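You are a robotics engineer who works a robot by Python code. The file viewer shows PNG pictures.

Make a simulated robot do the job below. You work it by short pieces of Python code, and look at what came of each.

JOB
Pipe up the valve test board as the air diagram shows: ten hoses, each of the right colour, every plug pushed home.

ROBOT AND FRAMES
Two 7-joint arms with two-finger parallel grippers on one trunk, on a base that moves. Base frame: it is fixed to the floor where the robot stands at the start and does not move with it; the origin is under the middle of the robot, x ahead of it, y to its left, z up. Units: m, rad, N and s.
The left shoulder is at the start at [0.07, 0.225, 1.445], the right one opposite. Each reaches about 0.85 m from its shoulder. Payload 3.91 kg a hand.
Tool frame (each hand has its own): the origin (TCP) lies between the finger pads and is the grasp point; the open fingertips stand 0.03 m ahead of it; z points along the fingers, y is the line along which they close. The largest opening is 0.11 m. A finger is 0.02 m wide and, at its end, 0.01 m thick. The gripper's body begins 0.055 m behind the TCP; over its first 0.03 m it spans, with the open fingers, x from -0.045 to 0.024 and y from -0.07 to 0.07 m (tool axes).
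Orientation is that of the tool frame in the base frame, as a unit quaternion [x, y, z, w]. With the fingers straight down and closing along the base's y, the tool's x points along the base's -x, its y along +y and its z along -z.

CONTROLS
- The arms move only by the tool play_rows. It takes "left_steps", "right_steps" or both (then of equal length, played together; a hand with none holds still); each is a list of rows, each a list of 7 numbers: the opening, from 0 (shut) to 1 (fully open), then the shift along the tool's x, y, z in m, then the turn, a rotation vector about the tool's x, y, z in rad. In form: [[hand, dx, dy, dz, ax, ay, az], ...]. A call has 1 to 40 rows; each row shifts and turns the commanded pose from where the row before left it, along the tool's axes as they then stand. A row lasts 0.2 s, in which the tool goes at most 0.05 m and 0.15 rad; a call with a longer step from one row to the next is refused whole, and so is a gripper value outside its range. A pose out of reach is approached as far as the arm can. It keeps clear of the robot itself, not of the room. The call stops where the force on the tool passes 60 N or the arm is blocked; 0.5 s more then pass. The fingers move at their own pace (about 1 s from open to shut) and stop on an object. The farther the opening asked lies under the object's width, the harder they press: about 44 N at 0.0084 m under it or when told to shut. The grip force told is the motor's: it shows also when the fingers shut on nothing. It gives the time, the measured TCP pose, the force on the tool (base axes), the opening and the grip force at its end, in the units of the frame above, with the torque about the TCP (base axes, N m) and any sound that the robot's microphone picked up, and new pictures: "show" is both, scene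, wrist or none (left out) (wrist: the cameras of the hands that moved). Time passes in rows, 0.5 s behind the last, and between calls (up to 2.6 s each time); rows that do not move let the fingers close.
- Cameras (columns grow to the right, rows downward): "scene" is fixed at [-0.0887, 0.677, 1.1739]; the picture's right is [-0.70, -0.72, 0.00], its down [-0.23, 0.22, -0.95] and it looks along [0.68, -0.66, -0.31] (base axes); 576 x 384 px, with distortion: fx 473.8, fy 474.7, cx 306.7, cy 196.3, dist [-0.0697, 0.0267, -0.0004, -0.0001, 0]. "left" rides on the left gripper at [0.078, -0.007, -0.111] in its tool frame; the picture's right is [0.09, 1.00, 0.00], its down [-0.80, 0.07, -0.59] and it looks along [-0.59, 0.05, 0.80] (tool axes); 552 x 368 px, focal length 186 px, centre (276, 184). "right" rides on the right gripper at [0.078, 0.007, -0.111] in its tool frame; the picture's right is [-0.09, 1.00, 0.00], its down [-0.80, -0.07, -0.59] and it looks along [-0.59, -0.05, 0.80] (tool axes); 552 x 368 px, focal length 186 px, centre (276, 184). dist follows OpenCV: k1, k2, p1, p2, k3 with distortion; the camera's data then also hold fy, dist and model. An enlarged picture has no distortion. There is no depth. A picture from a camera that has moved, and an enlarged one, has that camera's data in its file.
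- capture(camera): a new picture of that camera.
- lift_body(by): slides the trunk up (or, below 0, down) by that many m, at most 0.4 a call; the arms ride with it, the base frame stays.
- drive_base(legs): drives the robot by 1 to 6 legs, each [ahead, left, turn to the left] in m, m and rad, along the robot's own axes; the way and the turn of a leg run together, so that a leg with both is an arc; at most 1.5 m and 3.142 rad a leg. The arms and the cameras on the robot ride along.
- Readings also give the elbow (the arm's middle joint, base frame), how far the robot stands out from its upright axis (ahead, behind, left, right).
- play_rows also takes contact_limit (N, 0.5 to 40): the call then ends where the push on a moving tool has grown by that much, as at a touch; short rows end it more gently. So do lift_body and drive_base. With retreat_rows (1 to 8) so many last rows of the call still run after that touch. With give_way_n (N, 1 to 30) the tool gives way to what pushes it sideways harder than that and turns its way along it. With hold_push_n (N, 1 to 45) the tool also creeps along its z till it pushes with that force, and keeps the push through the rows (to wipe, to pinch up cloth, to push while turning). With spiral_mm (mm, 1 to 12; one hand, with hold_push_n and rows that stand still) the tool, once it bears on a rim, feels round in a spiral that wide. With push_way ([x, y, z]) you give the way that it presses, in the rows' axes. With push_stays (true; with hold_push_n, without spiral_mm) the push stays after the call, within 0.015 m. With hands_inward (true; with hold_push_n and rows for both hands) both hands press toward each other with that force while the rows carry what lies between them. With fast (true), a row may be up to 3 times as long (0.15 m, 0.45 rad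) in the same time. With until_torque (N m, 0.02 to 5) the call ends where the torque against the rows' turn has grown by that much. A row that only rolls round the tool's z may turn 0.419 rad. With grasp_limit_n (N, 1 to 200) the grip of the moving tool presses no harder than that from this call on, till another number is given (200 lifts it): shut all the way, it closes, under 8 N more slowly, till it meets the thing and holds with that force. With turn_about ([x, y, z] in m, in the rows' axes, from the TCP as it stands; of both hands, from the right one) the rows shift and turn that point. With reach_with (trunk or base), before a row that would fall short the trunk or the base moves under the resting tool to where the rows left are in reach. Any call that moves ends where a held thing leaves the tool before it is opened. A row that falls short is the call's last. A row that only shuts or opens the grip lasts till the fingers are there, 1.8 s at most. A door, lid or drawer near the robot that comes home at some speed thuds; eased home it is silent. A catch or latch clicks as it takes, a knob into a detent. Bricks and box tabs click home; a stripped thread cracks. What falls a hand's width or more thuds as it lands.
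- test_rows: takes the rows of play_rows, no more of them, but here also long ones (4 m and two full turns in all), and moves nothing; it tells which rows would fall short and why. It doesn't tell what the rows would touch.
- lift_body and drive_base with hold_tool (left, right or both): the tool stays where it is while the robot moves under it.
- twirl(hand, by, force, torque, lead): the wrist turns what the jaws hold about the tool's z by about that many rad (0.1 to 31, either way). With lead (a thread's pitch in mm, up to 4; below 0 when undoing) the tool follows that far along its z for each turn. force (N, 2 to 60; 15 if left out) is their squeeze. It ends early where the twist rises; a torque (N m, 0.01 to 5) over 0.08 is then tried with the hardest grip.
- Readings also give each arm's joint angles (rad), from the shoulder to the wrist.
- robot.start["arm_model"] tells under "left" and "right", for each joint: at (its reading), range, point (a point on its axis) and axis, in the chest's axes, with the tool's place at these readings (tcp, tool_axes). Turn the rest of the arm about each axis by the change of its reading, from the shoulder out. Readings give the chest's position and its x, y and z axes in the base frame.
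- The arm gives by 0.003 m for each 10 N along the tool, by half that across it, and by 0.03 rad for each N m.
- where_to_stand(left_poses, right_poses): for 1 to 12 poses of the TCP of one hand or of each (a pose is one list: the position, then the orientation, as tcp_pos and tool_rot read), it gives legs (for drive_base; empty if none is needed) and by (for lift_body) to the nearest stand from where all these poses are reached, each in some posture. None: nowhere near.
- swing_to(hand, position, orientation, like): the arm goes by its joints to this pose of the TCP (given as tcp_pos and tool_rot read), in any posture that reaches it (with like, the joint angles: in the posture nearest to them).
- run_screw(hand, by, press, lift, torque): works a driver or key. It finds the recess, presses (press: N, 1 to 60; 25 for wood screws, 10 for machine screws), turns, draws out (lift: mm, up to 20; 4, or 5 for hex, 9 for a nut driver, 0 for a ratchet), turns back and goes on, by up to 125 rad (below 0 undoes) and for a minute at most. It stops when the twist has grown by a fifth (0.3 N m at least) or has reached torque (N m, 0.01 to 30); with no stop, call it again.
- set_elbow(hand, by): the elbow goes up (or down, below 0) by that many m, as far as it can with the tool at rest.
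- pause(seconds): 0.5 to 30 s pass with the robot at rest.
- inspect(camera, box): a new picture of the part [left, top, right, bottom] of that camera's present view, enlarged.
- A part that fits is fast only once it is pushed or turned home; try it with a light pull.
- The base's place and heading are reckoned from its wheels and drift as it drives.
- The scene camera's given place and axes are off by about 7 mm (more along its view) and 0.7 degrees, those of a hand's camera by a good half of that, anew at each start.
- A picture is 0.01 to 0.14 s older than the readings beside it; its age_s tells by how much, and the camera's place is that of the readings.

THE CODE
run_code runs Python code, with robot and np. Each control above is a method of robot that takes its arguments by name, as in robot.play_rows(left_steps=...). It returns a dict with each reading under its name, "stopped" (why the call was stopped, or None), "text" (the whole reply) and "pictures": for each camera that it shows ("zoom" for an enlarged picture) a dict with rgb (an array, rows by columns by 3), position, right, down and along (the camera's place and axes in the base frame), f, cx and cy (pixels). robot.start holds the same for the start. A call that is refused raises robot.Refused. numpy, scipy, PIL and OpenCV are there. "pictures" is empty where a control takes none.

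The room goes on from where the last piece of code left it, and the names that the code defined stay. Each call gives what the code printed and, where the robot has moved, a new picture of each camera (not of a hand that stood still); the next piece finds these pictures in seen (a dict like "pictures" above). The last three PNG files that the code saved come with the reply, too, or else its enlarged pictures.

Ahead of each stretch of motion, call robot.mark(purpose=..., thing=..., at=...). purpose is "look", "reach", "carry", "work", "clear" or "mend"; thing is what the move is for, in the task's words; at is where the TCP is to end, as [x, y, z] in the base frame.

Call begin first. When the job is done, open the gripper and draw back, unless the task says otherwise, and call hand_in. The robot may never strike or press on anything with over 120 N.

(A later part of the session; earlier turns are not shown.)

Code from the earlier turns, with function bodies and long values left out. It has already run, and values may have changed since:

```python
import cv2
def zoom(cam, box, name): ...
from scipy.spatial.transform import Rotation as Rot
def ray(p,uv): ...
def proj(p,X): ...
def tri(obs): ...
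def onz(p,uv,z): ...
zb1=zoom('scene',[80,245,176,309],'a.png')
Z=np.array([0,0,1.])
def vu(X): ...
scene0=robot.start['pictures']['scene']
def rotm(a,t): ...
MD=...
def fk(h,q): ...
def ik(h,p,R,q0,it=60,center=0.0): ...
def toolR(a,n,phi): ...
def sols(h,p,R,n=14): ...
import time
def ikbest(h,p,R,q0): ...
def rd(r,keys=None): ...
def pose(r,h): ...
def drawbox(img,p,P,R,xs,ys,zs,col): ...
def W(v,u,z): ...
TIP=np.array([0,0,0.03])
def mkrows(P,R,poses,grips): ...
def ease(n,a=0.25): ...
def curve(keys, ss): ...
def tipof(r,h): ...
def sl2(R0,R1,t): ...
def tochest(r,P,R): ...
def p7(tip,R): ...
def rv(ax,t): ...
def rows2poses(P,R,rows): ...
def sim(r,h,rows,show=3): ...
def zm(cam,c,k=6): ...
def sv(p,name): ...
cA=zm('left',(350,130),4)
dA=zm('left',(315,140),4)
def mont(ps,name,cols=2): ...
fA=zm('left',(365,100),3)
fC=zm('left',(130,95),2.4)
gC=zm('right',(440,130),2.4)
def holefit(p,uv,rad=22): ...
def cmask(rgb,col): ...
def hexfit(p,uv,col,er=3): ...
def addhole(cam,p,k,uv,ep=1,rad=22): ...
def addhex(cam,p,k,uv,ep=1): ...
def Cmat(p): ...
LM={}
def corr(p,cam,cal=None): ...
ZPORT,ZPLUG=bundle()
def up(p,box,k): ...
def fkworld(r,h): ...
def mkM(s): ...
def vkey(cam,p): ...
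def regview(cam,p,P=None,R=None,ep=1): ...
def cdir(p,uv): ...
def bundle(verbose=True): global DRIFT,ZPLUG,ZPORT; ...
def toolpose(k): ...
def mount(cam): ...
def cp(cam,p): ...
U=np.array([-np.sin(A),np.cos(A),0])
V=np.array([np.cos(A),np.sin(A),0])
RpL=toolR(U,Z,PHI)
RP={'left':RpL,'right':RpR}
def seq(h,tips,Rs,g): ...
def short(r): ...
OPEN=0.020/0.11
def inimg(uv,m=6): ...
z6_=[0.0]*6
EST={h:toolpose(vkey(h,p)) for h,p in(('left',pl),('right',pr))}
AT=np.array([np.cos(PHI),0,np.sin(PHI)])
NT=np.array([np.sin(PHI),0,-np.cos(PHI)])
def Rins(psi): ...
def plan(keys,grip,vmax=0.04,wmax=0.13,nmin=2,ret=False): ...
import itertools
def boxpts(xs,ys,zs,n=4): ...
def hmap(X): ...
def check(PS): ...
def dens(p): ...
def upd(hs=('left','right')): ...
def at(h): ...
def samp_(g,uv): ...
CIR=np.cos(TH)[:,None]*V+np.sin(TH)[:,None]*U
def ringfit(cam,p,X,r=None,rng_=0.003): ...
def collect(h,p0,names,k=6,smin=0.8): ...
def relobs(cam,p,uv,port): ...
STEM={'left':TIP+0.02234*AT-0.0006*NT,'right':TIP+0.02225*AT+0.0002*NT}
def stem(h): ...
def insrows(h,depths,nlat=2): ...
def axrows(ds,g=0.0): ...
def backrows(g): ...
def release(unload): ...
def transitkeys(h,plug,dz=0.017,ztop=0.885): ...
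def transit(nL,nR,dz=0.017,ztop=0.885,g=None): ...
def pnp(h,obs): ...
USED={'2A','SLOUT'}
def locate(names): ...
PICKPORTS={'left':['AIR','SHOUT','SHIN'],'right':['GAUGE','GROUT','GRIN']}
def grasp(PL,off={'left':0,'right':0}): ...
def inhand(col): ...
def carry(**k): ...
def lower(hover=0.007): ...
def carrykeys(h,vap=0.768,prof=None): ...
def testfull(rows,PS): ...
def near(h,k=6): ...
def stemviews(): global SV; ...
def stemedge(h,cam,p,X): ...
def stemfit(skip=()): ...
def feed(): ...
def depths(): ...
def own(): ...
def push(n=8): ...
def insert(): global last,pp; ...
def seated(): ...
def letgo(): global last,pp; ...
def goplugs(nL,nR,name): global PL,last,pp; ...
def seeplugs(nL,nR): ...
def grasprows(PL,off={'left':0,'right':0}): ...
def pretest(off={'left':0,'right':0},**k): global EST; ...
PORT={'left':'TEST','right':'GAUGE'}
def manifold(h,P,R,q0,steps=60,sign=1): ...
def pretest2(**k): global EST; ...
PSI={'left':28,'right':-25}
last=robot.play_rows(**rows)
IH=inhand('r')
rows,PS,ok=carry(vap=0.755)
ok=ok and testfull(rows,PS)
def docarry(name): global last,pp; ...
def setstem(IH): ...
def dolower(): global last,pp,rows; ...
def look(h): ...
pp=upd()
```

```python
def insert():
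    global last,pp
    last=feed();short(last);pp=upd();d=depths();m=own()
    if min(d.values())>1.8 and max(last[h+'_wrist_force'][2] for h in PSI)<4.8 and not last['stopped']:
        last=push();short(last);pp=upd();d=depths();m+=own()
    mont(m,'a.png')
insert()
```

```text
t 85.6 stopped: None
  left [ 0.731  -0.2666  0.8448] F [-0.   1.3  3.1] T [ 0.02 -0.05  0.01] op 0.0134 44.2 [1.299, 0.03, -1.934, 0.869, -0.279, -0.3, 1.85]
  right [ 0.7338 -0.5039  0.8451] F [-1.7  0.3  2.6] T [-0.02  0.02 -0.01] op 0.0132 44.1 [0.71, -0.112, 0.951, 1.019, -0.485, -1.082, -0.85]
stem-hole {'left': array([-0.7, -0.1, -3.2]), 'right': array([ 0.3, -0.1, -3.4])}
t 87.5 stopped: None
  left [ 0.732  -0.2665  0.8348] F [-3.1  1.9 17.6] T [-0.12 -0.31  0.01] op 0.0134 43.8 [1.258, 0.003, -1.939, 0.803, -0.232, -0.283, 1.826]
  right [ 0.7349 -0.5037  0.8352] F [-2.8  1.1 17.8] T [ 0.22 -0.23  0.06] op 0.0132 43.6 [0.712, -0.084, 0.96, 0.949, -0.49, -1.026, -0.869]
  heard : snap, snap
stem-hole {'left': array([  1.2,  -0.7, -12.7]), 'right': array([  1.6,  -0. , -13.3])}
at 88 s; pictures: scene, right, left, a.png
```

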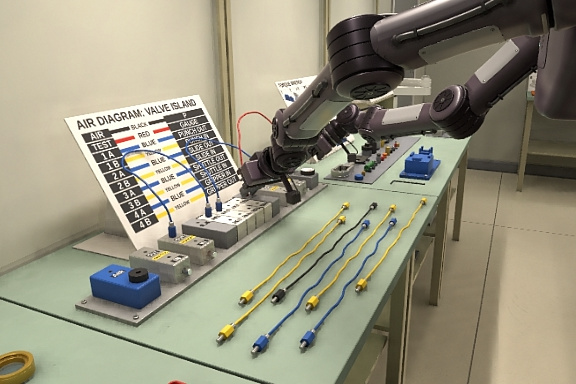

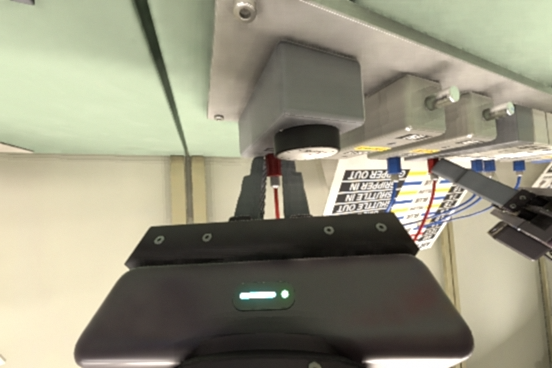

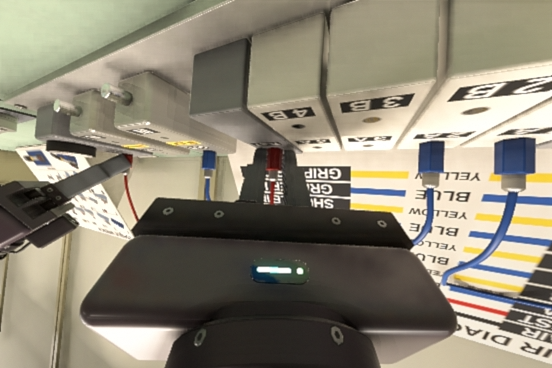

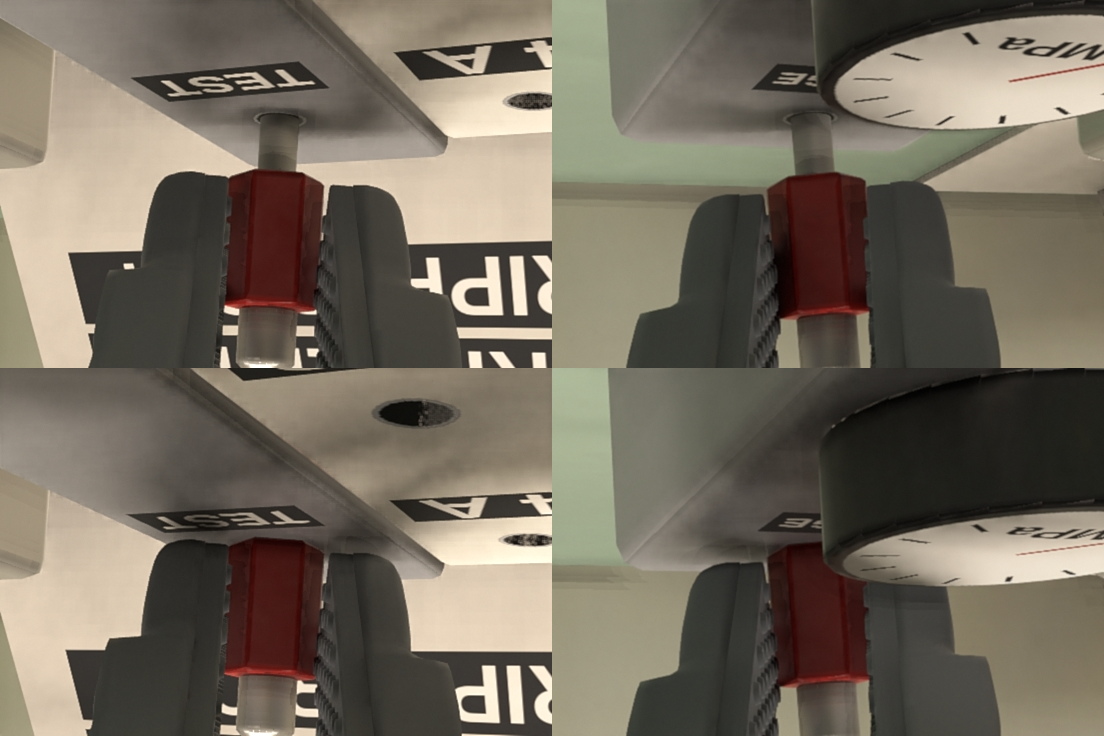

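```python
letgo()
for cam,p,uv,n in(('left',fC,(325,325),'k1L'),('right',gC,(240,270),'k1R')):
    q,hull=hexfit(p,uv,'k',er=3);LM[n]=onz(cp(cam,p),q,ZPLUG);print(n,q,vu(LM[n]))
for n in sorted(LM):
    if n[0].islower(): print(n,vu(LM[n]))
def margin(h,tip,R,H,q0):
    p,Rc=tochest(last,tip-R@TIP,R);p=p+np.array([-0.004,0,0.002+last['chest position'][2]-H]);q,e,mg=ikbest(h,p,Rc,np.array(q0));return '%5.2f(j4 %.2f)'%(mg,q[3]) if e<1e-3 else '     --       '
QP=[0.6,0.3,-0.7,1.1,-0.3,-1.7,-0.8];QI=[0.6,0.0,-0.3,1.1,0,-0.8,0]
Hs=(1.25,1.28,1.31,1.34,1.37,1.40);print(Hs)
for n in('k1','b3','b4','y1','y2','y3','y4'):
    for h,s in(('left','L'),('right','R')):
        if n+s not in LM: LM[n+s]=W(0.362,-0.027,ZPLUG)
        print(n+s,*[margin(h,LM[n+s],RP[h],H,QP) for H in Hs])
for h,n,psi in[('left','AIR',10),('right','P',-25),('left','SHOUT',0),('right','3A',-10),('left','4A',20),('right','GRIN',0),('left','4B',20),('right','GROUT',-35),('left','PUIN',32),('right','1B',-26),('left','2B',15),('right','3B',-10)]:
    print(h,n,*[margin(h,LM[n]+0.005*Z,Rins(psi),H,QI) for H in Hs])
```

```text
t 90.4 stopped: None
  left [ 0.712  -0.255   0.8635] F [ 0.3 -0.6 -0.6] T [ 0.03  0.03 -0.02] op 0.0203 0.2 [1.339, 0.15, -1.89, 1.087, -0.328, -0.393, 1.857]
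  right [ 0.7126 -0.5118  0.8633] F [-0.  -0.6 -0.3] T [-0.04 -0.   -0.01] op 0.0204 0.1 [0.695, -0.155, 1.007, 1.157, -0.572, -1.183, -0.805]
k1L [328.9857 327.5964] [0.4873 0.0576 0.7878]
k1R [237.8023 294.288 ] [ 0.4683 -0.4121  0.7878]
b1L [0.6103 0.0536 0.7878]
b1R [ 0.6103 -0.4266  0.7878]
b2L [0.5775 0.0521 0.7878]
b2R [ 0.5806 -0.4276  0.7878]
b3L [0.4501 0.1826 0.7878]
b3R [ 0.4484 -0.2983  0.7879]
b4L [0.3966 0.1475 0.7878]
b4R [ 0.396  -0.3332  0.7878]
k1L [0.4873 0.0576 0.7878]
k1R [ 0.4683 -0.4121  0.7878]
r1L [ 0.5485 -0.0212  0.7878]
r1R [ 0.5545 -0.5017  0.7878]
y1L [0.53   0.0838 0.7877]
y1R [ 0.5289 -0.3961  0.7877]
y2L [0.5069 0.1786 0.7877]
y2R [ 0.5063 -0.3015  0.7878]
y3L [0.4274 0.0571 0.7878]
y3R [ 0.4185 -0.423   0.7877]
y4R [ 0.3587 -0.5074  0.7878]
(1.25, 1.28, 1.31, 1.34, 1.37, 1.4)
k1L  0.04(j4 1.48)  0.12(j4 1.39)  0.19(j4 1.29)  0.27(j4 1.18)  0.43(j4 0.85)  0.47(j4 0.86)
k1R  0.03(j4 1.56)  0.10(j4 1.47)  0.18(j4 1.37)  0.25(j4 1.26)  0.38(j4 0.96)  0.46(j4 0.90)
b3L  0.17(j4 1.70)  0.24(j4 1.61)  0.30(j4 1.52)  0.38(j4 1.30)  0.50(j4 1.18)  0.56(j4 1.11)
b3R      --         0.00(j4 1.34)  0.08(j4 1.24)  0.17(j4 1.12)  0.26(j4 0.95)  0.38(j4 0.77)
b4L  0.09(j4 1.86)  0.16(j4 1.77)  0.23(j4 1.68)  0.30(j4 1.58)  0.37(j4 1.46)  0.49(j4 1.22)
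b4R      --             --         0.04(j4 1.49)  0.12(j4 1.38)  0.20(j4 1.27)  0.31(j4 0.94)
y1L  0.12(j4 1.33)  0.20(j4 1.24)  0.28(j4 1.13)  0.39(j4 0.90)  0.49(j4 0.79)  0.51(j4 0.66)
y1R  0.09(j4 1.29)  0.17(j4 1.20)  0.25(j4 1.09)  0.38(j4 0.81)  0.44(j4 0.79)  0.43(j4 0.58)
y2L  0.20(j4 1.49)  0.27(j4 1.40)  0.36(j4 1.16)  0.48(j4 1.05)  0.53(j4 1.01)  0.61(j4 0.89)
y2R  0.02(j4 1.21)  0.10(j4 1.11)  0.18(j4 0.99)  0.28(j4 0.82)  0.33(j4 0.66)  0.20(j4 0.36)
y3L      --         0.06(j4 1.60)  0.13(j4 1.51)  0.21(j4 1.40)  0.28(j4 1.29)  0.39(j4 1.04)
y3R  0.00(j4 1.73)  0.07(j4 1.65)  0.14(j4 1.56)  0.21(j4 1.45)  0.29(j4 1.34)  0.41(j4 1.05)
y4L      --             --         0.00(j4 1.56)  0.08(j4 1.46)  0.16(j4 1.34)  0.25(j4 1.21)
y4R  0.10(j4 1.96)  0.17(j4 1.88)  0.24(j4 1.78)  0.30(j4 1.68)  0.37(j4 1.57)  0.47(j4 1.35)
left AIR  0.62(j4 1.11)  0.64(j4 1.01)  0.65(j4 0.90)  0.60(j4 0.75)  0.40(j4 0.55)  0.11(j4 0.26)
right P  0.37(j4 0.79)  0.34(j4 0.66)  0.25(j4 0.45)      --             --             --       
left SHOUT  0.59(j4 1.27)  0.59(j4 1.18)  0.58(j4 1.07)  0.58(j4 0.95)  0.57(j4 0.80)  0.44(j4 0.59)
right 3A  0.47(j4 1.09)  0.45(j4 0.99)  0.45(j4 0.87)  0.40(j4 0.71)  0.33(j4 0.48)      --       
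left 4A  0.42(j4 0.94)  0.41(j4 0.83)  0.38(j4 0.68)  0.30(j4 0.46)      --             --       
right GRIN  0.60(j4 1.50)  0.60(j4 1.42)  0.60(j4 1.33)  0.60(j4 1.22)  0.59(j4 1.10)  0.59(j4 0.96)
left 4B  0.47(j4 1.22)  0.46(j4 1.13)  0.44(j4 1.02)  0.41(j4 0.89)  0.37(j4 0.72)  0.29(j4 0.47)
right GROUT  0.56(j4 0.86)  0.56(j4 0.75)  0.48(j4 0.63)  0.35(j4 0.50)  0.17(j4 0.32)      --       
left PUIN  0.52(j4 1.30)  0.53(j4 1.22)  0.53(j4 1.12)  0.56(j4 1.01)  0.57(j4 0.87)  0.54(j4 0.69)
right 1B  0.48(j4 1.21)  0.46(j4 1.12)  0.45(j4 1.01)  0.42(j4 0.88)  0.39(j4 0.71)  0.30(j4 0.45)
left 2B  0.55(j4 1.36)  0.54(j4 1.27)  0.52(j4 1.17)  0.52(j4 1.06)  0.47(j4 0.92)  0.44(j4 0.74)
right 3B  0.52(j4 1.33)  0.51(j4 1.25)  0.51(j4 1.15)  0.47(j4 1.03)  0.46(j4 0.88)  0.41(j4 0.70)
at 90 s; pictures: scene, right, left, a.png
```

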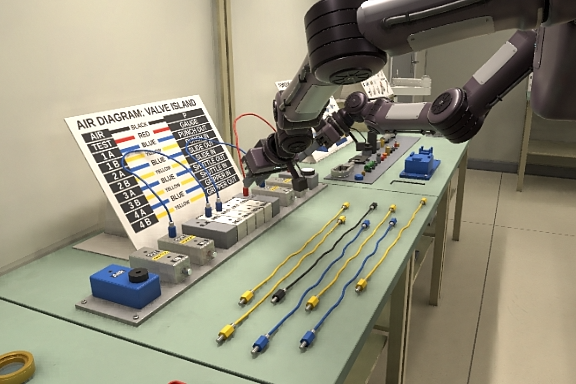

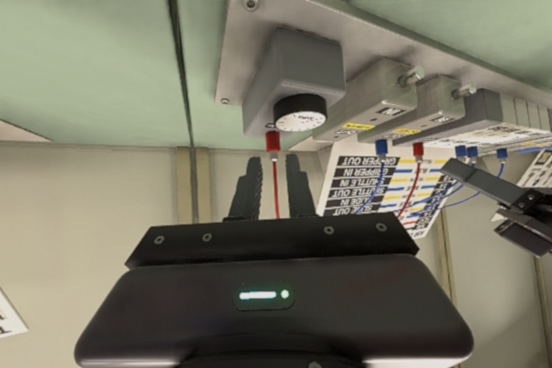

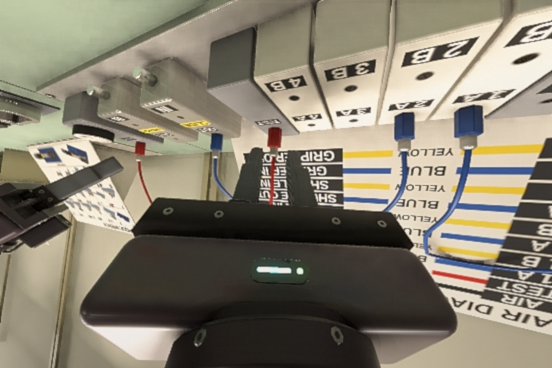

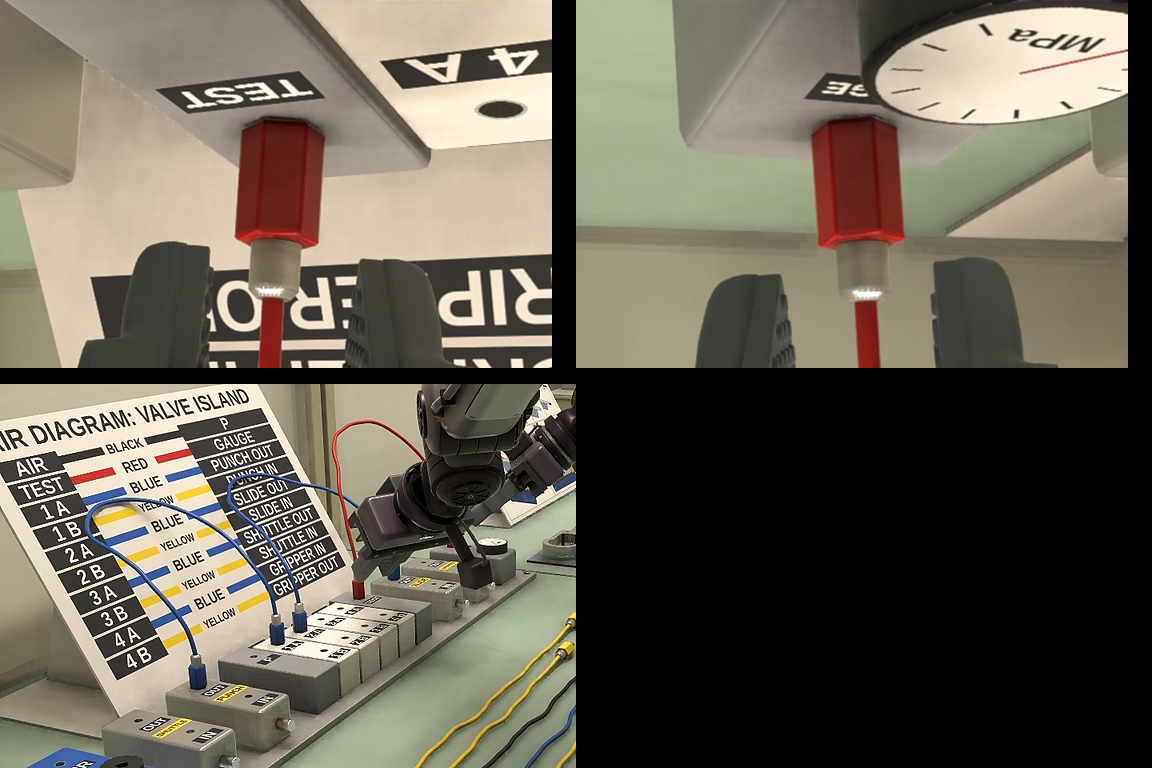

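```python
LM['k1R']=onz(cp('right',gC),(240,270),ZPLUG);LM['k1L']=onz(cp('left',fC),(325,325),ZPLUG);print(vu(LM['k1L']),vu(LM['k1R']))
COL={'2A':'b','SLOUT':'b','1A':'b','PUOUT':'b','TEST':'r','GAUGE':'r','AIR':'k','P':'k','3A':'b','SHOUT':'b','4A':'b','GRIN':'b','4B':'y','GROUT':'y','1B':'y','PUIN':'y','2B':'y','SLIN':'y','3B':'y','SHIN':'y'}
def seatview(cam,p0,n):
    c0=cp(cam,p0);X=LM[n]+0.014*Z;p=zm(cam,proj(c0,X)[0],6 if cam!='scene' else 10);c=cp(cam,p);uv=proj(c,X)[0]
    dist=(X-c['position'])@c['along'];k=7/(p['f']/dist/1000);M=np.array([[k,0,90-k*uv[0]],[0,k,160-k*uv[1]]]);im=cv2.warpAffine(p['rgb'],M,(180,320),flags=cv2.INTER_CUBIC)
    T=lambda Y:[tuple(np.round(u*k+M[:,2]).astype(int)) for u in proj(c,Y)]
    for z,r_ in((0,0.0068),(0.020,0.0068),(0.030,0.0033)):
        for u in T(LM[n]+z*Z+r_*CIR[::3]): cv2.circle(im,u,1,(0,255,0),-1)
    if cam!='scene': im=np.ascontiguousarray(im[::-1,::-1])
    cv2.putText(im,n+'/'+cam,(2,14),0,0.5,(255,0,255));return im
locate({'left':['4A','4B','3A','3B','SLIN'],'right':['GROUT','GRIN','SLIN']})
mont([seatview('left',pp['left'],n) for n in('TEST','2A','SLOUT')]+[seatview('right',pp['right'],n) for n in('GAUGE','SLOUT','TEST')]+[seatview('scene',scene0,n) for n in('PUOUT','1A','2A','TEST')],'a.png',6)
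def simq(h,rows,q,H,show=3):
    r2=dict(last);r2[h+'_joint angles']=q;r2['chest position']=np.array(last['chest position'])*[1,1,0]+[0,0,H];P,R=EST[h];Q=[]
    q=np.array(q)
    for i,(P,R) in enumerate(rows2poses(P,R,rows)):
        p,Rc=tochest(r2,P,R);q,e=ik(h,p+[-0.004,0,0.002],Rc,q);Q.append(q)
        if show and (i%show==0 or i==len(rows)-1): print('  ',i+1,q.round(2),round(e,3))
    return np.array(Q)
keep=EST;dH=0.08
EST={h:(keep[h][0]+dH*Z,keep[h][1]) for h in keep}
rows,PS=plan({h:transitkeys(h,n,0.017,0.92) for h,n in(('left','k1L'),('right','k1R'))},{'left':OPEN,'right':OPEN},wmax=0.145,ret=True)
for h in('left','right'): print(h);simq(h,rows[h+'_steps'],last[h+'_joint angles'],1.248+dH)
EST=keep
print(robot.test_rows(**rows)['text'])
```

```text
[0.4855 0.0586 0.7878] [ 0.4663 -0.4225  0.7878]
left pnp ['4A', '4B', '3A', '3B', 'SLIN'] [-1.4 -0.3  0.2 -0.9 -0.3  0.7] cost 3.8
right pnp ['GROUT', 'GRIN', 'SLIN'] [ 0.3 -0.4 -0.2 -0.1 -0.  -0.3] cost 0.7
left
   1 [ 1.35  0.16 -1.89  1.12 -0.36 -0.39  1.86] 0.0
   4 [ 1.42  0.22 -1.89  1.26 -0.56 -0.38  1.86] 0.0
   7 [ 1.5   0.26 -1.93  1.4  -0.84 -0.31  1.84] 0.0
   10 [ 1.56  0.25 -2.01  1.43 -1.09 -0.19  1.73] 0.0
   13 [ 1.57  0.21 -2.16  1.4  -1.26 -0.11  1.52] 0.0
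   16 [ 1.45  0.07 -2.34  1.2  -1.35 -0.07  1.3 ] 0.0
   19 [ 1.34 -0.04 -2.43  1.01 -1.37 -0.05  1.19] 0.0
   21 [ 1.33 -0.04 -2.43  1.   -1.36 -0.05  1.19] 0.0
right
   1 [ 0.68 -0.16  1.    1.19 -0.58 -1.21 -0.8 ] 0.0
   4 [ 0.57 -0.2   0.88  1.38 -0.6  -1.35 -0.81] 0.0
   7 [ 0.36 -0.17  0.64  1.6  -0.62 -1.5  -0.79] 0.0
   10 [ 0.17 -0.    0.28  1.71 -0.62 -1.63 -0.69] 0.0
   13 [ 0.13  0.2  -0.11  1.69 -0.63 -1.78 -0.55] 0.0
   16 [ 0.24  0.3  -0.48  1.5  -0.66 -1.88 -0.44] 0.0
   19 [ 0.32  0.3  -0.64  1.34 -0.67 -1.86 -0.4 ] 0.0
   21 [ 0.33  0.3  -0.65  1.33 -0.67 -1.85 -0.39] 0.0
every row is in reach
at 90 s; pictures: scene, b.png, a.png
```

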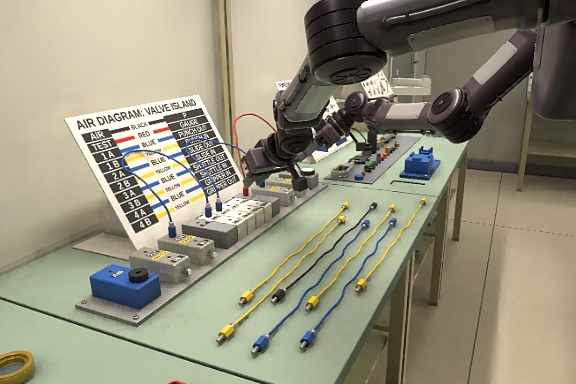

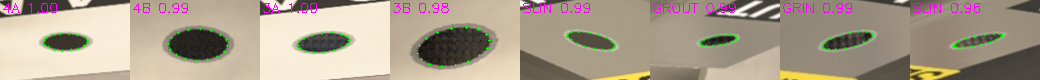

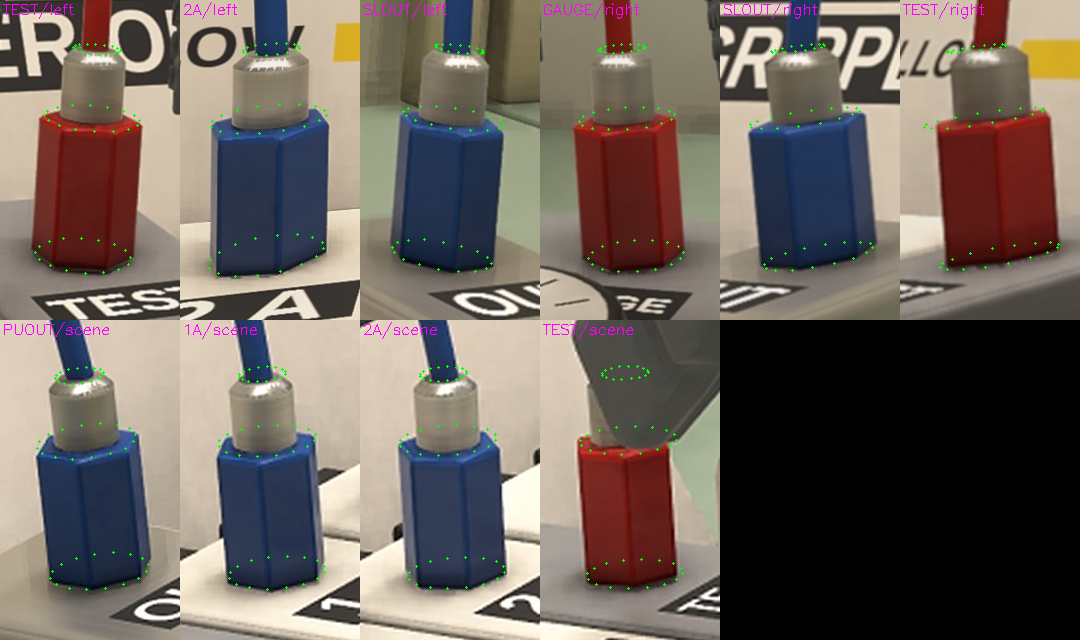

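```python
def letgo():
    global last,pp
    un={}
    for h in PSI:
        d=min(0.0122,max(0,last[h+'_wrist_force'][2])/1450+0.0005);un[h]=[-d/3]*3
    last=release(un);short(last);pp=upd();USED.update(PORT.values())
    locate({h:near(h,4) for h in PSI})
    mont([seatview(h,pp[h],PORT[h]) for h in PSI],'c.png');sv(zm('scene',(215,185),2.2),'a.png')
robot.mark(purpose='reach',thing='both plugs of the black hose',at=(LM['k1L']-RpL@TIP).tolist())
last=robot.lift_body(by=0.09);short(last);print(last['left_elbow'],last['chest position'])
last=robot.set_elbow(hand='left',by=-0.15);short(last);print(last['left_elbow']);pp=upd()
rows,PS,ok=transit('k1L','k1R',ztop=0.915)
for h in('left','right'): print(h);simq(h,rows[h+'_steps'],last[h+'_joint angles'],last['chest position'][2])
```

```text
t 92.1 stopped: None
  left [ 0.7112 -0.2552  0.952 ] F [ 0.3 -0.1 -0.2] T [-0.03  0.04 -0.02] op 0.0203 0.1 [1.347, 0.145, -1.906, 1.089, -0.326, -0.389, 1.873]
  right [ 0.7147 -0.5132  0.9532] F [-0.7  0.5  0. ] T [0.04 0.   0.02] op 0.0204 0.0 [0.698, -0.159, 1.012, 1.162, -0.562, -1.19, -0.819]
[0.3163, 0.2052, 1.2657] [0.0777, -0.1588, 1.3397]
t 94.1 stopped: None
  left [ 0.7103 -0.254   0.9531] F [-0.4  0.5 -0.4] T [-0.01  0.04  0.  ] op 0.0203 0.1 [0.702, 0.061, -0.824, 1.1, -0.269, -0.688, 0.689]
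  right [ 0.7127 -0.5131  0.9537] F [-1.   0.3  0.3] T [0.03 0.01 0.02] op 0.0204 0.0 [0.698, -0.161, 1.012, 1.162, -0.562, -1.189, -0.817]
[0.2429, 0.1564, 1.1214]
21
left body clear mm [164, 165, 168, 180, 196, 198, 195, 191, 188, 185, 179, 168, 156, 142, 124, 101, 80, 70, 66, 63, 63]
right body clear mm [176, 178, 183, 188, 195, 197, 194, 190, 187, 184, 178, 167, 155, 141, 123, 101, 80, 70, 66, 63, 63]
hands apart mm [195, 196, 198, 202, 207, 213, 219, 219, 206, 189, 169, 150, 131, 111, 91, 79, 64, 57, 57, 57, 57]
every row is in reach
left
   1 [ 0.7   0.07 -0.82  1.12 -0.29 -0.71  0.69] 0.0
   4 [ 0.66  0.12 -0.78  1.25 -0.5  -0.88  0.7 ] 0.0
   7 [ 0.59  0.13 -0.65  1.35 -0.9  -1.13  0.73] 0.0
   10 [ 0.51 -0.01 -0.36  1.29 -1.44 -1.53  0.73] 0.0
   13 [ 0.37 -0.1  -0.1   1.3  -1.44 -1.97  0.26] 0.0
   16 [ 0.39  0.09 -0.36  1.18 -1.27 -1.95  0.07] 0.0
   19 [ 0.48  0.14 -0.57  1.   -1.26 -1.85  0.12] 0.0
   21 [ 0.49  0.15 -0.59  0.99 -1.25 -1.83  0.13] 0.0
right
   1 [ 0.68 -0.16  1.    1.18 -0.56 -1.21 -0.82] 0.0
   4 [ 0.56 -0.19  0.88  1.36 -0.58 -1.33 -0.83] 0.0
   7 [ 0.34 -0.16  0.63  1.57 -0.58 -1.46 -0.82] 0.0
   10 [ 0.14  0.03  0.24  1.68 -0.55 -1.57 -0.72] 0.0
   13 [ 0.12  0.25 -0.17  1.67 -0.54 -1.73 -0.59] 0.0
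   16 [ 0.26  0.33 -0.54  1.47 -0.57 -1.83 -0.49] 0.0
   19 [ 0.34  0.32 -0.7   1.31 -0.57 -1.81 -0.45] 0.0
   21 [ 0.34  0.32 -0.71  1.3  -0.57 -1.8  -0.44] 0.0
at 94 s; pictures: scene, right, left
```

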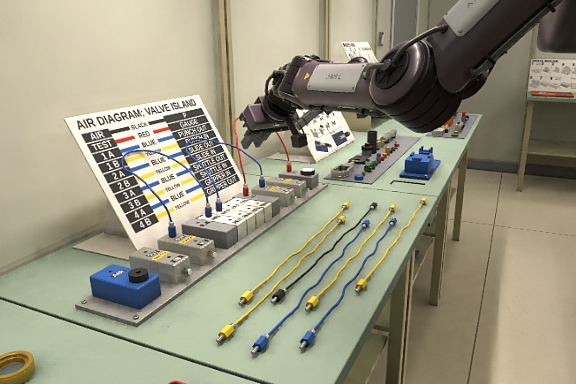

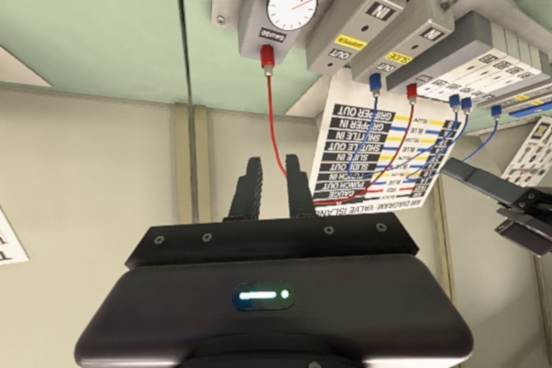

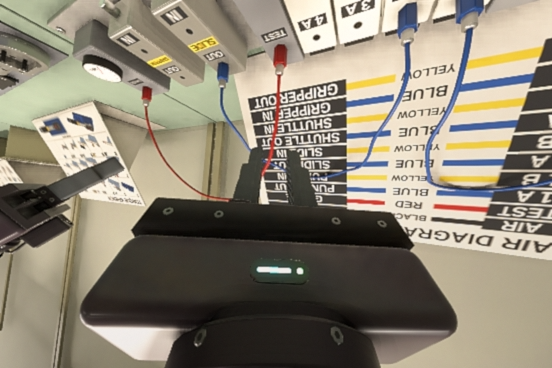

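```python
def tkeys(h,plug,prof,dz=0.017):
    P,R=EST[h];a=vu(P+R@TIP);b=vu(LM[plug]+Z*dz);R1=RP[h];ks=[]
    (v1,u1,r1,z1),(v2,u2,r2,z2)=prof
    for s,fv,fu,z,fr in[(0.35,v1,u1,z1,r1),(0.75,v2,u2,z2,r2),(0.92,1,1,b[2]+0.009,1),(1,1,1,b[2],1)]:
        ks.append((s,W(a[0]+(b[0]-a[0])*fv,a[1]+(b[1]-a[1])*fu,z),sl2(R,R1,fr)))
    return ks
def qmargin(h,keys,n=16,q0=None,H=None):
    P,R=EST[h];q=np.array(last[h+'_joint angles'] if q0 is None else q0);m=MD[h]['rng'].copy();m[3,0]=0.1;mg=[]
    for Pn,Rn in curve([(0,P+R@TIP,R)]+keys,np.linspace(0,1,n+1)[1:]):
        p,Rc=tochest(last,Pn,Rn);q,e=ik(h,p+[-0.004,0,0.002+(0 if H is None else last['chest position'][2]-H)],Rc,q,it=12);mg.append(np.minimum(q-m[:,0],m[:,1]-q).min()-e*20)
    return min(mg),q
def besttransit(h,plug):
    z0=at(h)[2];res=[]
    for (v1,v2),(u1,u2),(r1,r2),(z1,z2) in itertools.product([(0.55,0.95),(0.4,0.88)],[(0.28,0.88),(0.45,0.95),(0.62,1.0)],[(0.35,0.82),(0.25,0.78)],[(min(z0,0.90),0.838),(0.875,0.825)]):
        prof=((v1,u1,r1,z1),(v2,u2,r2,z2));mg,q=qmargin(h,tkeys(h,plug,prof));res.append((mg,prof,q))
    res.sort(key=lambda x:-x[0]);print(h,'margin %.2f'%res[0][0],res[0][1],res[0][2].round(2),'worst %.2f'%res[-1][0]);return tkeys(h,plug,res[0][1])
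def fingerclear(PS):
    F=boxpts((-.01,.01),(-.025,.025),(-.04,.03),2)
    for h,ps in PS.items(): print(h,'finger clear mm',[int(1000*((P+F@R.T)[:,2]-hmap(P+F@R.T)).min()) for P,R in ps])
def transit(nL,nR):
    rows,PS=plan({'left':besttransit('left',nL),'right':besttransit('right',nR)},{'left':OPEN,'right':OPEN},wmax=0.145,ret=True)
    print(len(rows['left_steps']));check(PS);fingerclear(PS);t=robot.test_rows(**rows)['text'];print(t)
    return rows,PS,t.startswith('every')
t0=time.time();rows,PS,ok=transit('k1L','k1R');print(time.time()-t0)
```

```text
left margin 0.03 ((0.4, 0.45, 0.25, 0.9), (0.88, 0.95, 0.78, 0.838)) [ 0.52  0.12 -0.57  0.92 -1.39 -1.84  0.26] worst 0.03
right margin 0.19 ((0.4, 0.62, 0.25, 0.875), (0.88, 1.0, 0.78, 0.825)) [ 0.35  0.36 -0.8   1.34 -0.27 -1.79 -0.67] worst 0.12
22
left body clear mm [163, 161, 161, 159, 167, 173, 177, 172, 167, 163, 158, 153, 144, 133, 121, 108, 93, 79, 70, 66, 64, 63]
right body clear mm [173, 170, 167, 162, 158, 155, 152, 146, 141, 137, 133, 130, 123, 115, 106, 98, 87, 77, 70, 67, 64, 63]
hands apart mm [196, 199, 205, 212, 221, 232, 242, 254, 264, 266, 260, 241, 218, 191, 161, 129, 100, 73, 57, 57, 57, 57]
left finger clear mm [117, 113, 108, 102, 93, 89, 83, 85, 103, 95, 87, 79, 70, 61, 52, 44, 35, 28, 23, 20, 17, 16]
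right finger clear mm [100, 94, 86, 75, 64, 67, 69, 87, 78, 70, 63, 57, 50, 43, 37, 33, 30, 27, 24, 20, 18, 16]
every row is in reach
4.015756368637085
at 94 s; pictures: scene
```

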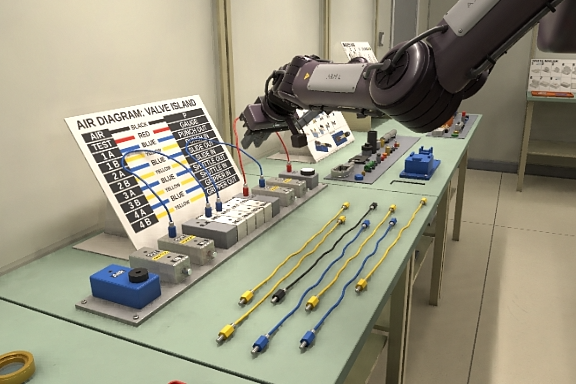

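```python
from scipy.optimize import minimize
def qcost(h,keys,n=20,q0=None,H=None):
    P,R=EST[h];q=np.array(last[h+'_joint angles'] if q0 is None else q0);m=MD[h]['rng'].copy();m[3,0]=0.1;mg=[];L=0;mx=0
    for Pn,Rn in curve([(0,P+R@TIP,R)]+keys,np.linspace(0,1,n+1)[1:]):
        p,Rc=tochest(last,Pn,Rn);q2,e=ik(h,p+[-0.004,0,0.002+(0 if H is None else last['chest position'][2]-H)],Rc,q,it=10)
        L+=np.sum((q2-q)**2);q=q2;mg.append(np.minimum(q-m[:,0],m[:,1]-q)-e*20)
    mg=np.array(mg);return (np.maximum(0,np.array([.4,.25,.5,.3,.7,.3,.5])-mg)**2).sum()/n*10+L*n*0.05,mg.min(),q
def besttransit(h,plug,zmin=0.875):
    z0=at(h)[2];base=np.array([0.5,0.35,0.33,max(zmin,min(z0,0.90)),0.93,0.9,0.8,0.835])
    def mk(x):
        pr=base+x[:8]*np.array([.1,.15,.1,.01,.03,.05,.07,.005]);pr[3]=max(pr[3],zmin);pr[7]=max(pr[7],0.825);pr[[4,5,6]]=np.minimum(pr[[4,5,6]],1);pr[[0,1,2]]=np.clip(pr[[0,1,2]],[0.35,0.1,0.1],0.75)
        ks=tkeys(h,plug,(pr[:4],pr[4:]))
        for i in range(2): ks[i]=(ks[i][0],ks[i][1],Rot.from_rotvec(x[8+3*i:11+3*i]*(0.15,0.08)[i]).as_matrix()@ks[i][2])
        return ks
    f=lambda x: qcost(h,mk(x))[0]+0.01*(x**2).sum()
    best=np.zeros(14);fb=f(best);sg=1.0;g=np.random.default_rng(1);f0=fb
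    for it in range(10):
        X=best+sg*g.normal(size=(16,14));F=np.array([f(x) for x in X]);o=np.argsort(F)[:4];m=X[o].mean(0);fm=f(m)
        for x,fx in((X[o[0]],F[o[0]]),(m,fm)):
            if fx<fb: best,fb=x,fx
        sg*=0.8
    c,mg,q=qcost(h,mk(best));print(h,'cost %.2f->%.2f margin %.2f'%(f0,fb,mg),q.round(2),best.round(1));return mk(best)
t0=time.time();rows,PS,ok=transit('k1L','k1R');print(time.time()-t0)
for h in('left','right'): print(h);simq(h,rows[h+'_steps'],last[h+'_joint angles'],last['chest position'][2])
```

```text
left cost 3.06->0.51 margin 0.18 [ 0.44  0.21 -0.66  1.12 -0.9  -1.81 -0.18] [ 0.6 -1.1 -0.7  0.5  0.4 -0.1 -0.2 -1.2  1.7 -0.4  1.4  1.9 -0.8 -0.2]
right cost 0.34->0.30 margin 0.19 [ 0.34  0.33 -0.73  1.31 -0.49 -1.8  -0.5 ] [-0.4 -0.1  0.4 -0.3 -0.4  0.1  0.  -0.3 -0.4  0.6 -0.  -0.3  0.6 -0. ]
23
left body clear mm [163, 164, 166, 178, 178, 179, 173, 163, 155, 149, 143, 136, 124, 112, 101, 92, 87, 80, 74, 70, 66, 64, 63]
right body clear mm [175, 178, 181, 186, 192, 194, 181, 186, 181, 175, 168, 158, 146, 135, 125, 113, 100, 88, 76, 69, 66, 64, 63]
hands apart mm [193, 191, 189, 186, 182, 178, 174, 165, 151, 146, 141, 136, 133, 130, 124, 112, 96, 80, 66, 57, 57, 57, 57]
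left finger clear mm [117, 114, 110, 104, 100, 109, 124, 115, 106, 97, 87, 76, 64, 53, 43, 36, 32, 29, 26, 23, 20, 17, 16]
right finger clear mm [102, 98, 93, 88, 92, 86, 93, 115, 107, 99, 90, 81, 71, 62, 54, 46, 39, 33, 27, 23, 20, 17, 16]
every row is in reach
15.751166105270386
left
   1 [ 0.7   0.06 -0.83  1.11 -0.27 -0.72  0.69] 0.0
   4 [ 0.67  0.11 -0.9   1.24 -0.26 -0.9   0.68] 0.0
   7 [ 0.64  0.17 -1.03  1.38 -0.23 -1.2   0.67] 0.0
   10 [ 0.57  0.19 -1.02  1.46 -0.36 -1.43  0.57] 0.0
   13 [ 0.39  0.26 -0.76  1.51 -0.64 -1.58  0.29] 0.0
   16 [ 0.36  0.3  -0.66  1.41 -0.82 -1.69  0.05] 0.0
   19 [ 0.4   0.22 -0.61  1.2  -0.91 -1.83 -0.16] 0.0
   22 [ 0.44  0.21 -0.65  1.13 -0.9  -1.81 -0.17] 0.0
   23 [ 0.44  0.21 -0.66  1.12 -0.9  -1.81 -0.17] 0.0
right
   1 [ 0.69 -0.16  1.    1.17 -0.56 -1.21 -0.82] 0.0
   4 [ 0.59 -0.15  0.84  1.27 -0.53 -1.3  -0.82] 0.0
   7 [ 0.43 -0.08  0.55  1.38 -0.48 -1.45 -0.8 ] 0.0
   10 [ 0.29  0.04  0.25  1.47 -0.46 -1.56 -0.75] 0.0
   13 [ 0.18  0.17 -0.05  1.53 -0.46 -1.64 -0.66] 0.0
   16 [ 0.2   0.29 -0.36  1.5  -0.47 -1.73 -0.58] 0.0
   19 [ 0.31  0.33 -0.67  1.37 -0.49 -1.82 -0.52] 0.0
   22 [ 0.34  0.33 -0.73  1.32 -0.49 -1.8  -0.5 ] 0.0
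   23 [ 0.34  0.33 -0.73  1.31 -0.49 -1.8  -0.5 ] 0.0
at 94 s; pictures: scene
```

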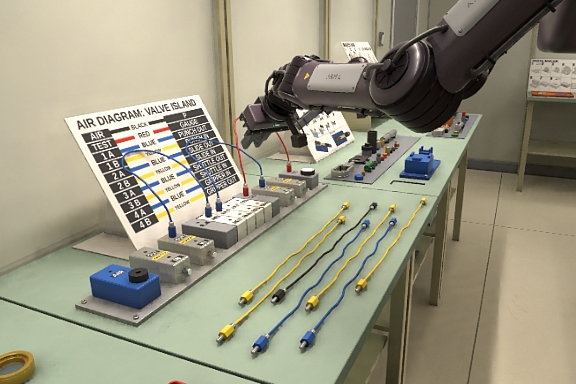

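```python
goplugs('k1L','k1R','black')
```

```text
t 100.4 stopped: None
  left [0.4872 0.0583 0.8039] F [ 0.2 -0.7  0. ] T [ 0.04  0.02 -0.01] op 0.0203 0.0 [0.417, 0.274, -0.78, 1.211, -0.428, -1.778, -0.546]
  right [ 0.4656 -0.4244  0.8041] F [ 0.3 -0.   0. ] T [-0.01 -0.04 -0.02] op 0.0204 0.1 [0.349, 0.326, -0.74, 1.3, -0.497, -1.796, -0.494]
left pnp ['SHIN'] [ 0.2 -0.   0.2  0.1 -0.2 -0.1] cost 0.2
left k1L plug [0.4884 0.0476 0.7878] vs map [  2.8 -11.    0. ] from tip [  1.4  -9.9 -17.1]
right k1R plug [ 0.4652 -0.4155  0.7878] vs map [-1.1  7.   0. ] from tip [ -0.9   8.2 -16.2]
at 100 s; pictures: scene, right, left, b.png, a.png
```

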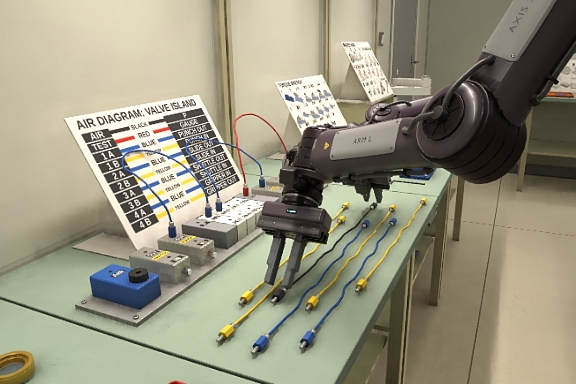

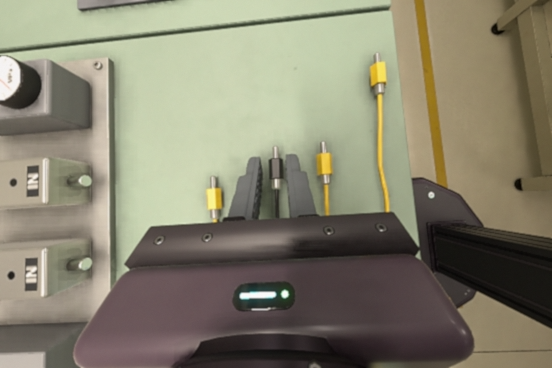

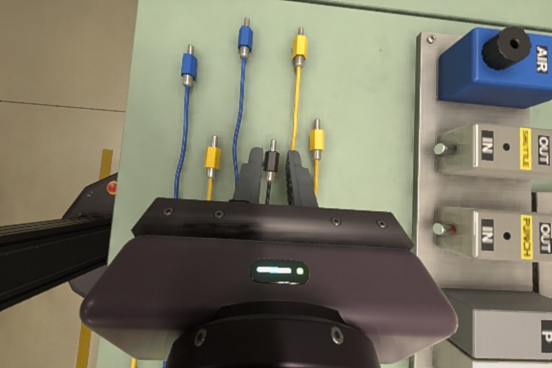

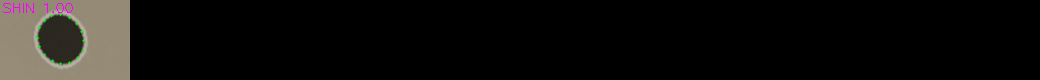

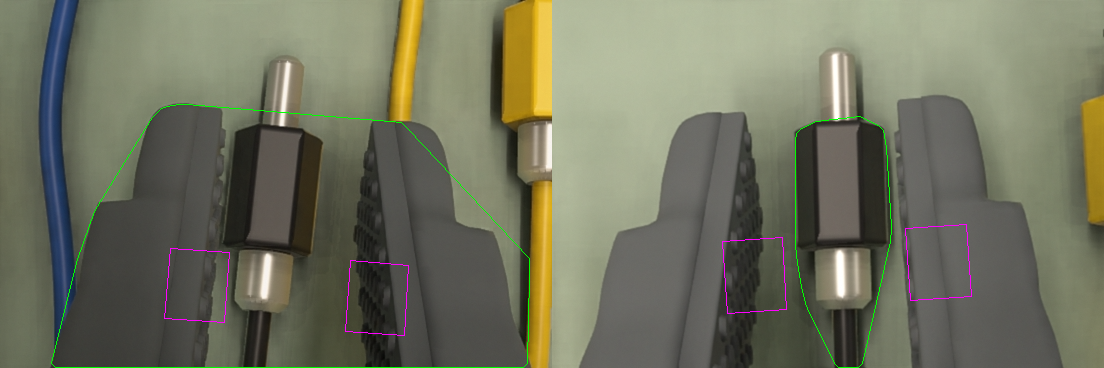

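```python
PL={}
for h,n,uv in(('left','k1L',(272.5,189.5)),('right','k1R',(289.5,185.5))):
    p=zm(h,proj(cp(h,pp[h]),LM[n])[0],6);PL[h]=onz(cp(h,p),uv,ZPLUG);print(h,vu(PL[h]),((vu(PL[h])-at(h))*1000).round(1))
def grasp(PL,off={'left':0,'right':0},yaw=0):
    rows={}
    for h in PL:
        R1=rv(Z,np.radians(yaw))@RP[h];t0_=EST[h][0]+EST[h][1]@TIP;c=PL[h]+off[h]*V-0.0002*(R1@AT)-0.0005*Z;tips=[]
        for w,fz in[(0.9,0.15),(1,0.5),(1,0.83),(1,1),(1,1)]:
            p=t0_*(1-w)+c*w;p[2]=t0_[2]*(1-fz)+c[2]*fz;tips.append(p)
        rows[h+'_steps']=seq(h,tips,R1,OPEN)+[[0.0]+z6_]
    t=robot.test_rows(**rows)['text'];assert t.startswith('every'),t
    return robot.play_rows(**rows)
last=grasp(PL,{'left':-0.0022,'right':0},-2.3);short(last);pp=upd();locate(PICKPORTS)
kk=[zm(h,(275,160),6) for h in('left','right')];mont(kk,'a.png')
print([ZPLUG-at(h)[2] for h in PSI])
```

```text
left [0.4846 0.0578 0.7878] [ -2.3   0.4 -17.1]
right [ 0.4648 -0.4226  0.7878] [ -1.3   1.1 -16.2]
t 102.3 stopped: None
  left [0.4824 0.0579 0.7871] F [-0.7  1.1  2.9] T [0.06 0.1  0.01] op 0.0136 43.8 [0.426, 0.284, -0.845, 1.175, -0.426, -1.721, -0.527]
  right [ 0.4646 -0.4214  0.7875] F [ 0.1  0.3 -0.3] T [-0.03  0.04 -0.02] op 0.0132 44.1 [0.37, 0.304, -0.764, 1.22, -0.471, -1.759, -0.469]
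left pnp ['SHIN'] [ 0.3 -0.3  0.   0.  -0.  -0.4] cost 0.3
[np.float64(0.00044645534607790083), np.float64(0.00011140871691339704)]
at 102 s; pictures: scene, right, left, b.png, a.png
```

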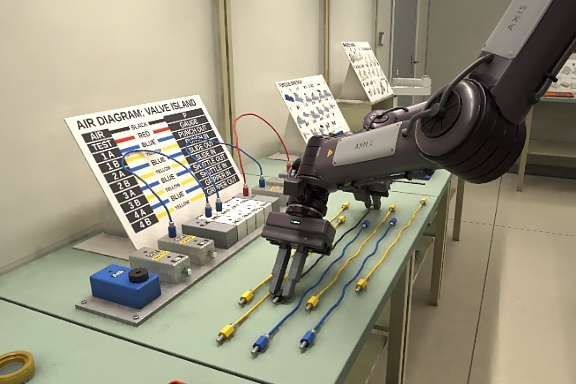

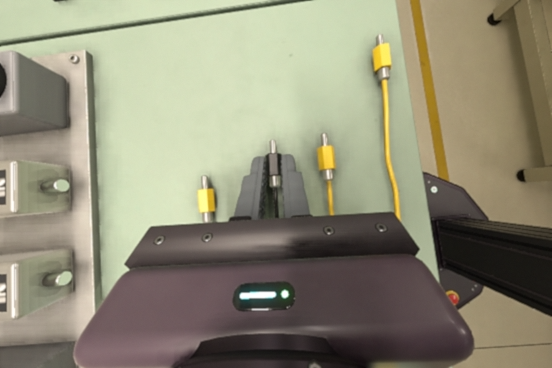

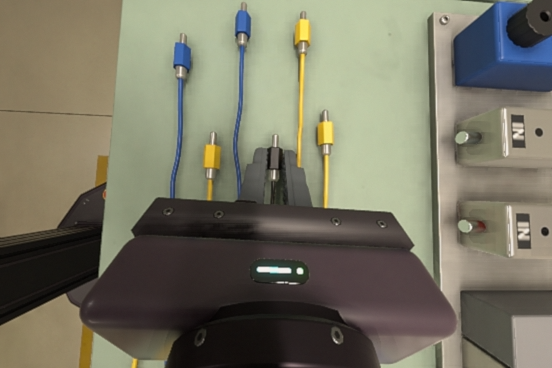

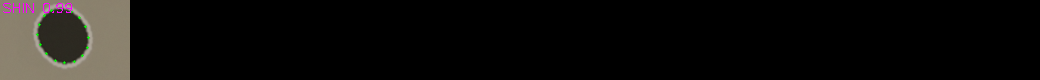

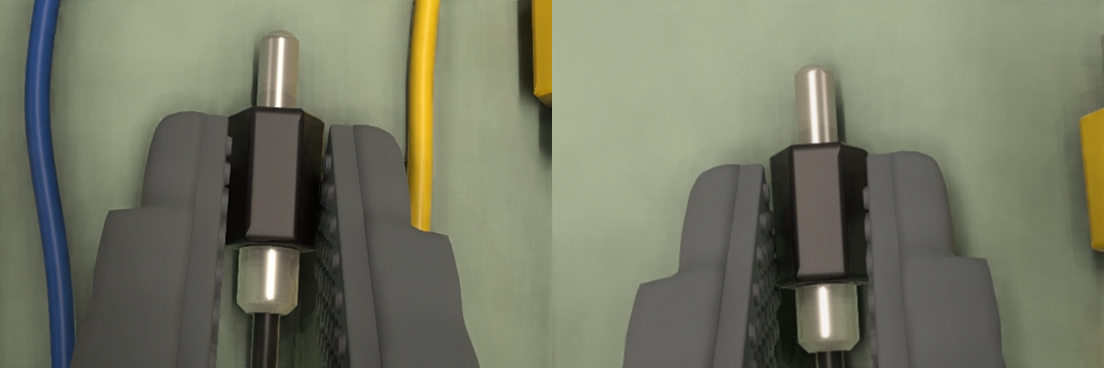

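```python
X,e=tri([(cp('left',fA),(241,24)),(cp('left',dA),(243,119)),(cp('left',cA),(241,88)),(cp('scene',zb1),(351,161))]);print('knob top',vu(X),e)
IH={'left':(0.0005,0,0.0004),'right':(0.0008,0,0.0001)}
PORT={'left':'AIR','right':'P'};PSI={'left':24,'right':-24}
def ckeys(h,dH,x=np.zeros(10),back=0.012,hover=0.0075):
    P,R=EST[h];a=at(h);b=vu(LM[PORT[h]]);R1=Rins(PSI[h]);Rt=rv(U,np.radians(6))@R1;ze=b[2]+0.0227+hover+dH;ks=[]
    for i,(s,fv,fu,z,fr) in enumerate([(0.13,0.0,0.06,a[2]+0.04,0.04),(0.42,0.32+0.06*x[0],0.42+0.04*x[1],0.912,0.45),(0.70,0.76+0.04*x[2],0.78+0.04*x[3],0.958,0.87),(0.88,1,0.97,max(ze+0.004,0.955),1)]):
        Rk=sl2(R,Rt,fr)
        if i in(1,2): Rk=Rot.from_rotvec(x[1+3*i:4+3*i]*0.08).as_matrix()@Rk
        ks.append((s,W(a[0]+(b[0]+back-a[0])*fv,a[1]+(b[1]-a[1])*fu,z),Rk))
    return ks+[(1,W(b[0],b[1],ze),R1)]
def bestcarry(h,dH,**k):
    f=lambda x: qcost(h,ckeys(h,dH,x,**k))[0]+0.02*(x**2).sum()
    best=np.zeros(10);fb=f0=f(best);sg=0.8;g=np.random.default_rng(1)
    for it in range(6):
        X=best+sg*g.normal(size=(12,10));F=np.array([f(x) for x in X]);o=np.argsort(F)[:3];m=X[o].mean(0);fm=f(m)
        for x,fx in((X[o[0]],F[o[0]]),(m,fm)):
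            if fx<fb: best,fb=x,fx
        sg*=0.8
    c,mg,q=qcost(h,ckeys(h,dH,best,**k));print(h,'cost %.2f->%.2f margin %.2f'%(f0,fb,mg),q.round(2),best.round(1));return ckeys(h,dH,best,**k)
def carry(dH,**k):
    rows,PS=plan({h:bestcarry(h,dH,**k) for h in('left','right')},{'left':0,'right':0},wmax=0.145,vmax=0.045,ret=True)
    print(len(rows['left_steps']));check(PS)
    print('span',[int(1000*np.linalg.norm(a[0]+a[1]@TIP-b[0]-b[1]@TIP)) for a,b in zip(PS['left'],PS['right'])])
    ex_={h+'_steps':rows[h+'_steps']+axrows([0.015,0.02]) for h in PS}
    t=robot.test_rows(**ex_)['text'];print(t)
    return rows,PS,t.startswith('every')
dH=0.075;rows,PS,ok=carry(dH)
```

```text
knob top [0.6742 0.1597 0.8374] [0.0002, 0.0002, 0.0, 0.0001]
left cost 0.40->0.39 margin 0.20 [ 0.72 -0.12  0.97  1.01 -0.44 -1.08 -0.89] [ 0.6 -0.3  0.1 -0.1  0.   0.3  0.2  0.4  0.4  0.1]
right cost 0.46->0.45 margin 0.09 [ 0.61 -0.31 -0.35  0.83  0.07 -0.63 -0.04] [ 0.3  0.3 -0.1  0.1 -0.2 -0.4 -0.2 -0.4 -0.2 -0.2]
23
left body clear mm [48, 55, 66, 79, 97, 121, 145, 165, 183, 199, 211, 207, 201, 203, 196, 187, 175, 160, 154, 145, 148, 141, 137]
right body clear mm [49, 56, 66, 79, 97, 121, 144, 164, 182, 197, 208, 217, 218, 216, 205, 188, 181, 174, 168, 159, 151, 144, 141]
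hands apart mm [55, 56, 56, 56, 62, 81, 98, 115, 133, 154, 179, 201, 211, 207, 199, 190, 180, 174, 172, 169, 168, 167, 166]
span [479, 477, 474, 469, 462, 448, 431, 411, 391, 372, 355, 338, 322, 306, 290, 275, 259, 246, 241, 239, 237, 236, 235]
every row is in reach
at 102 s; pictures: scene
```

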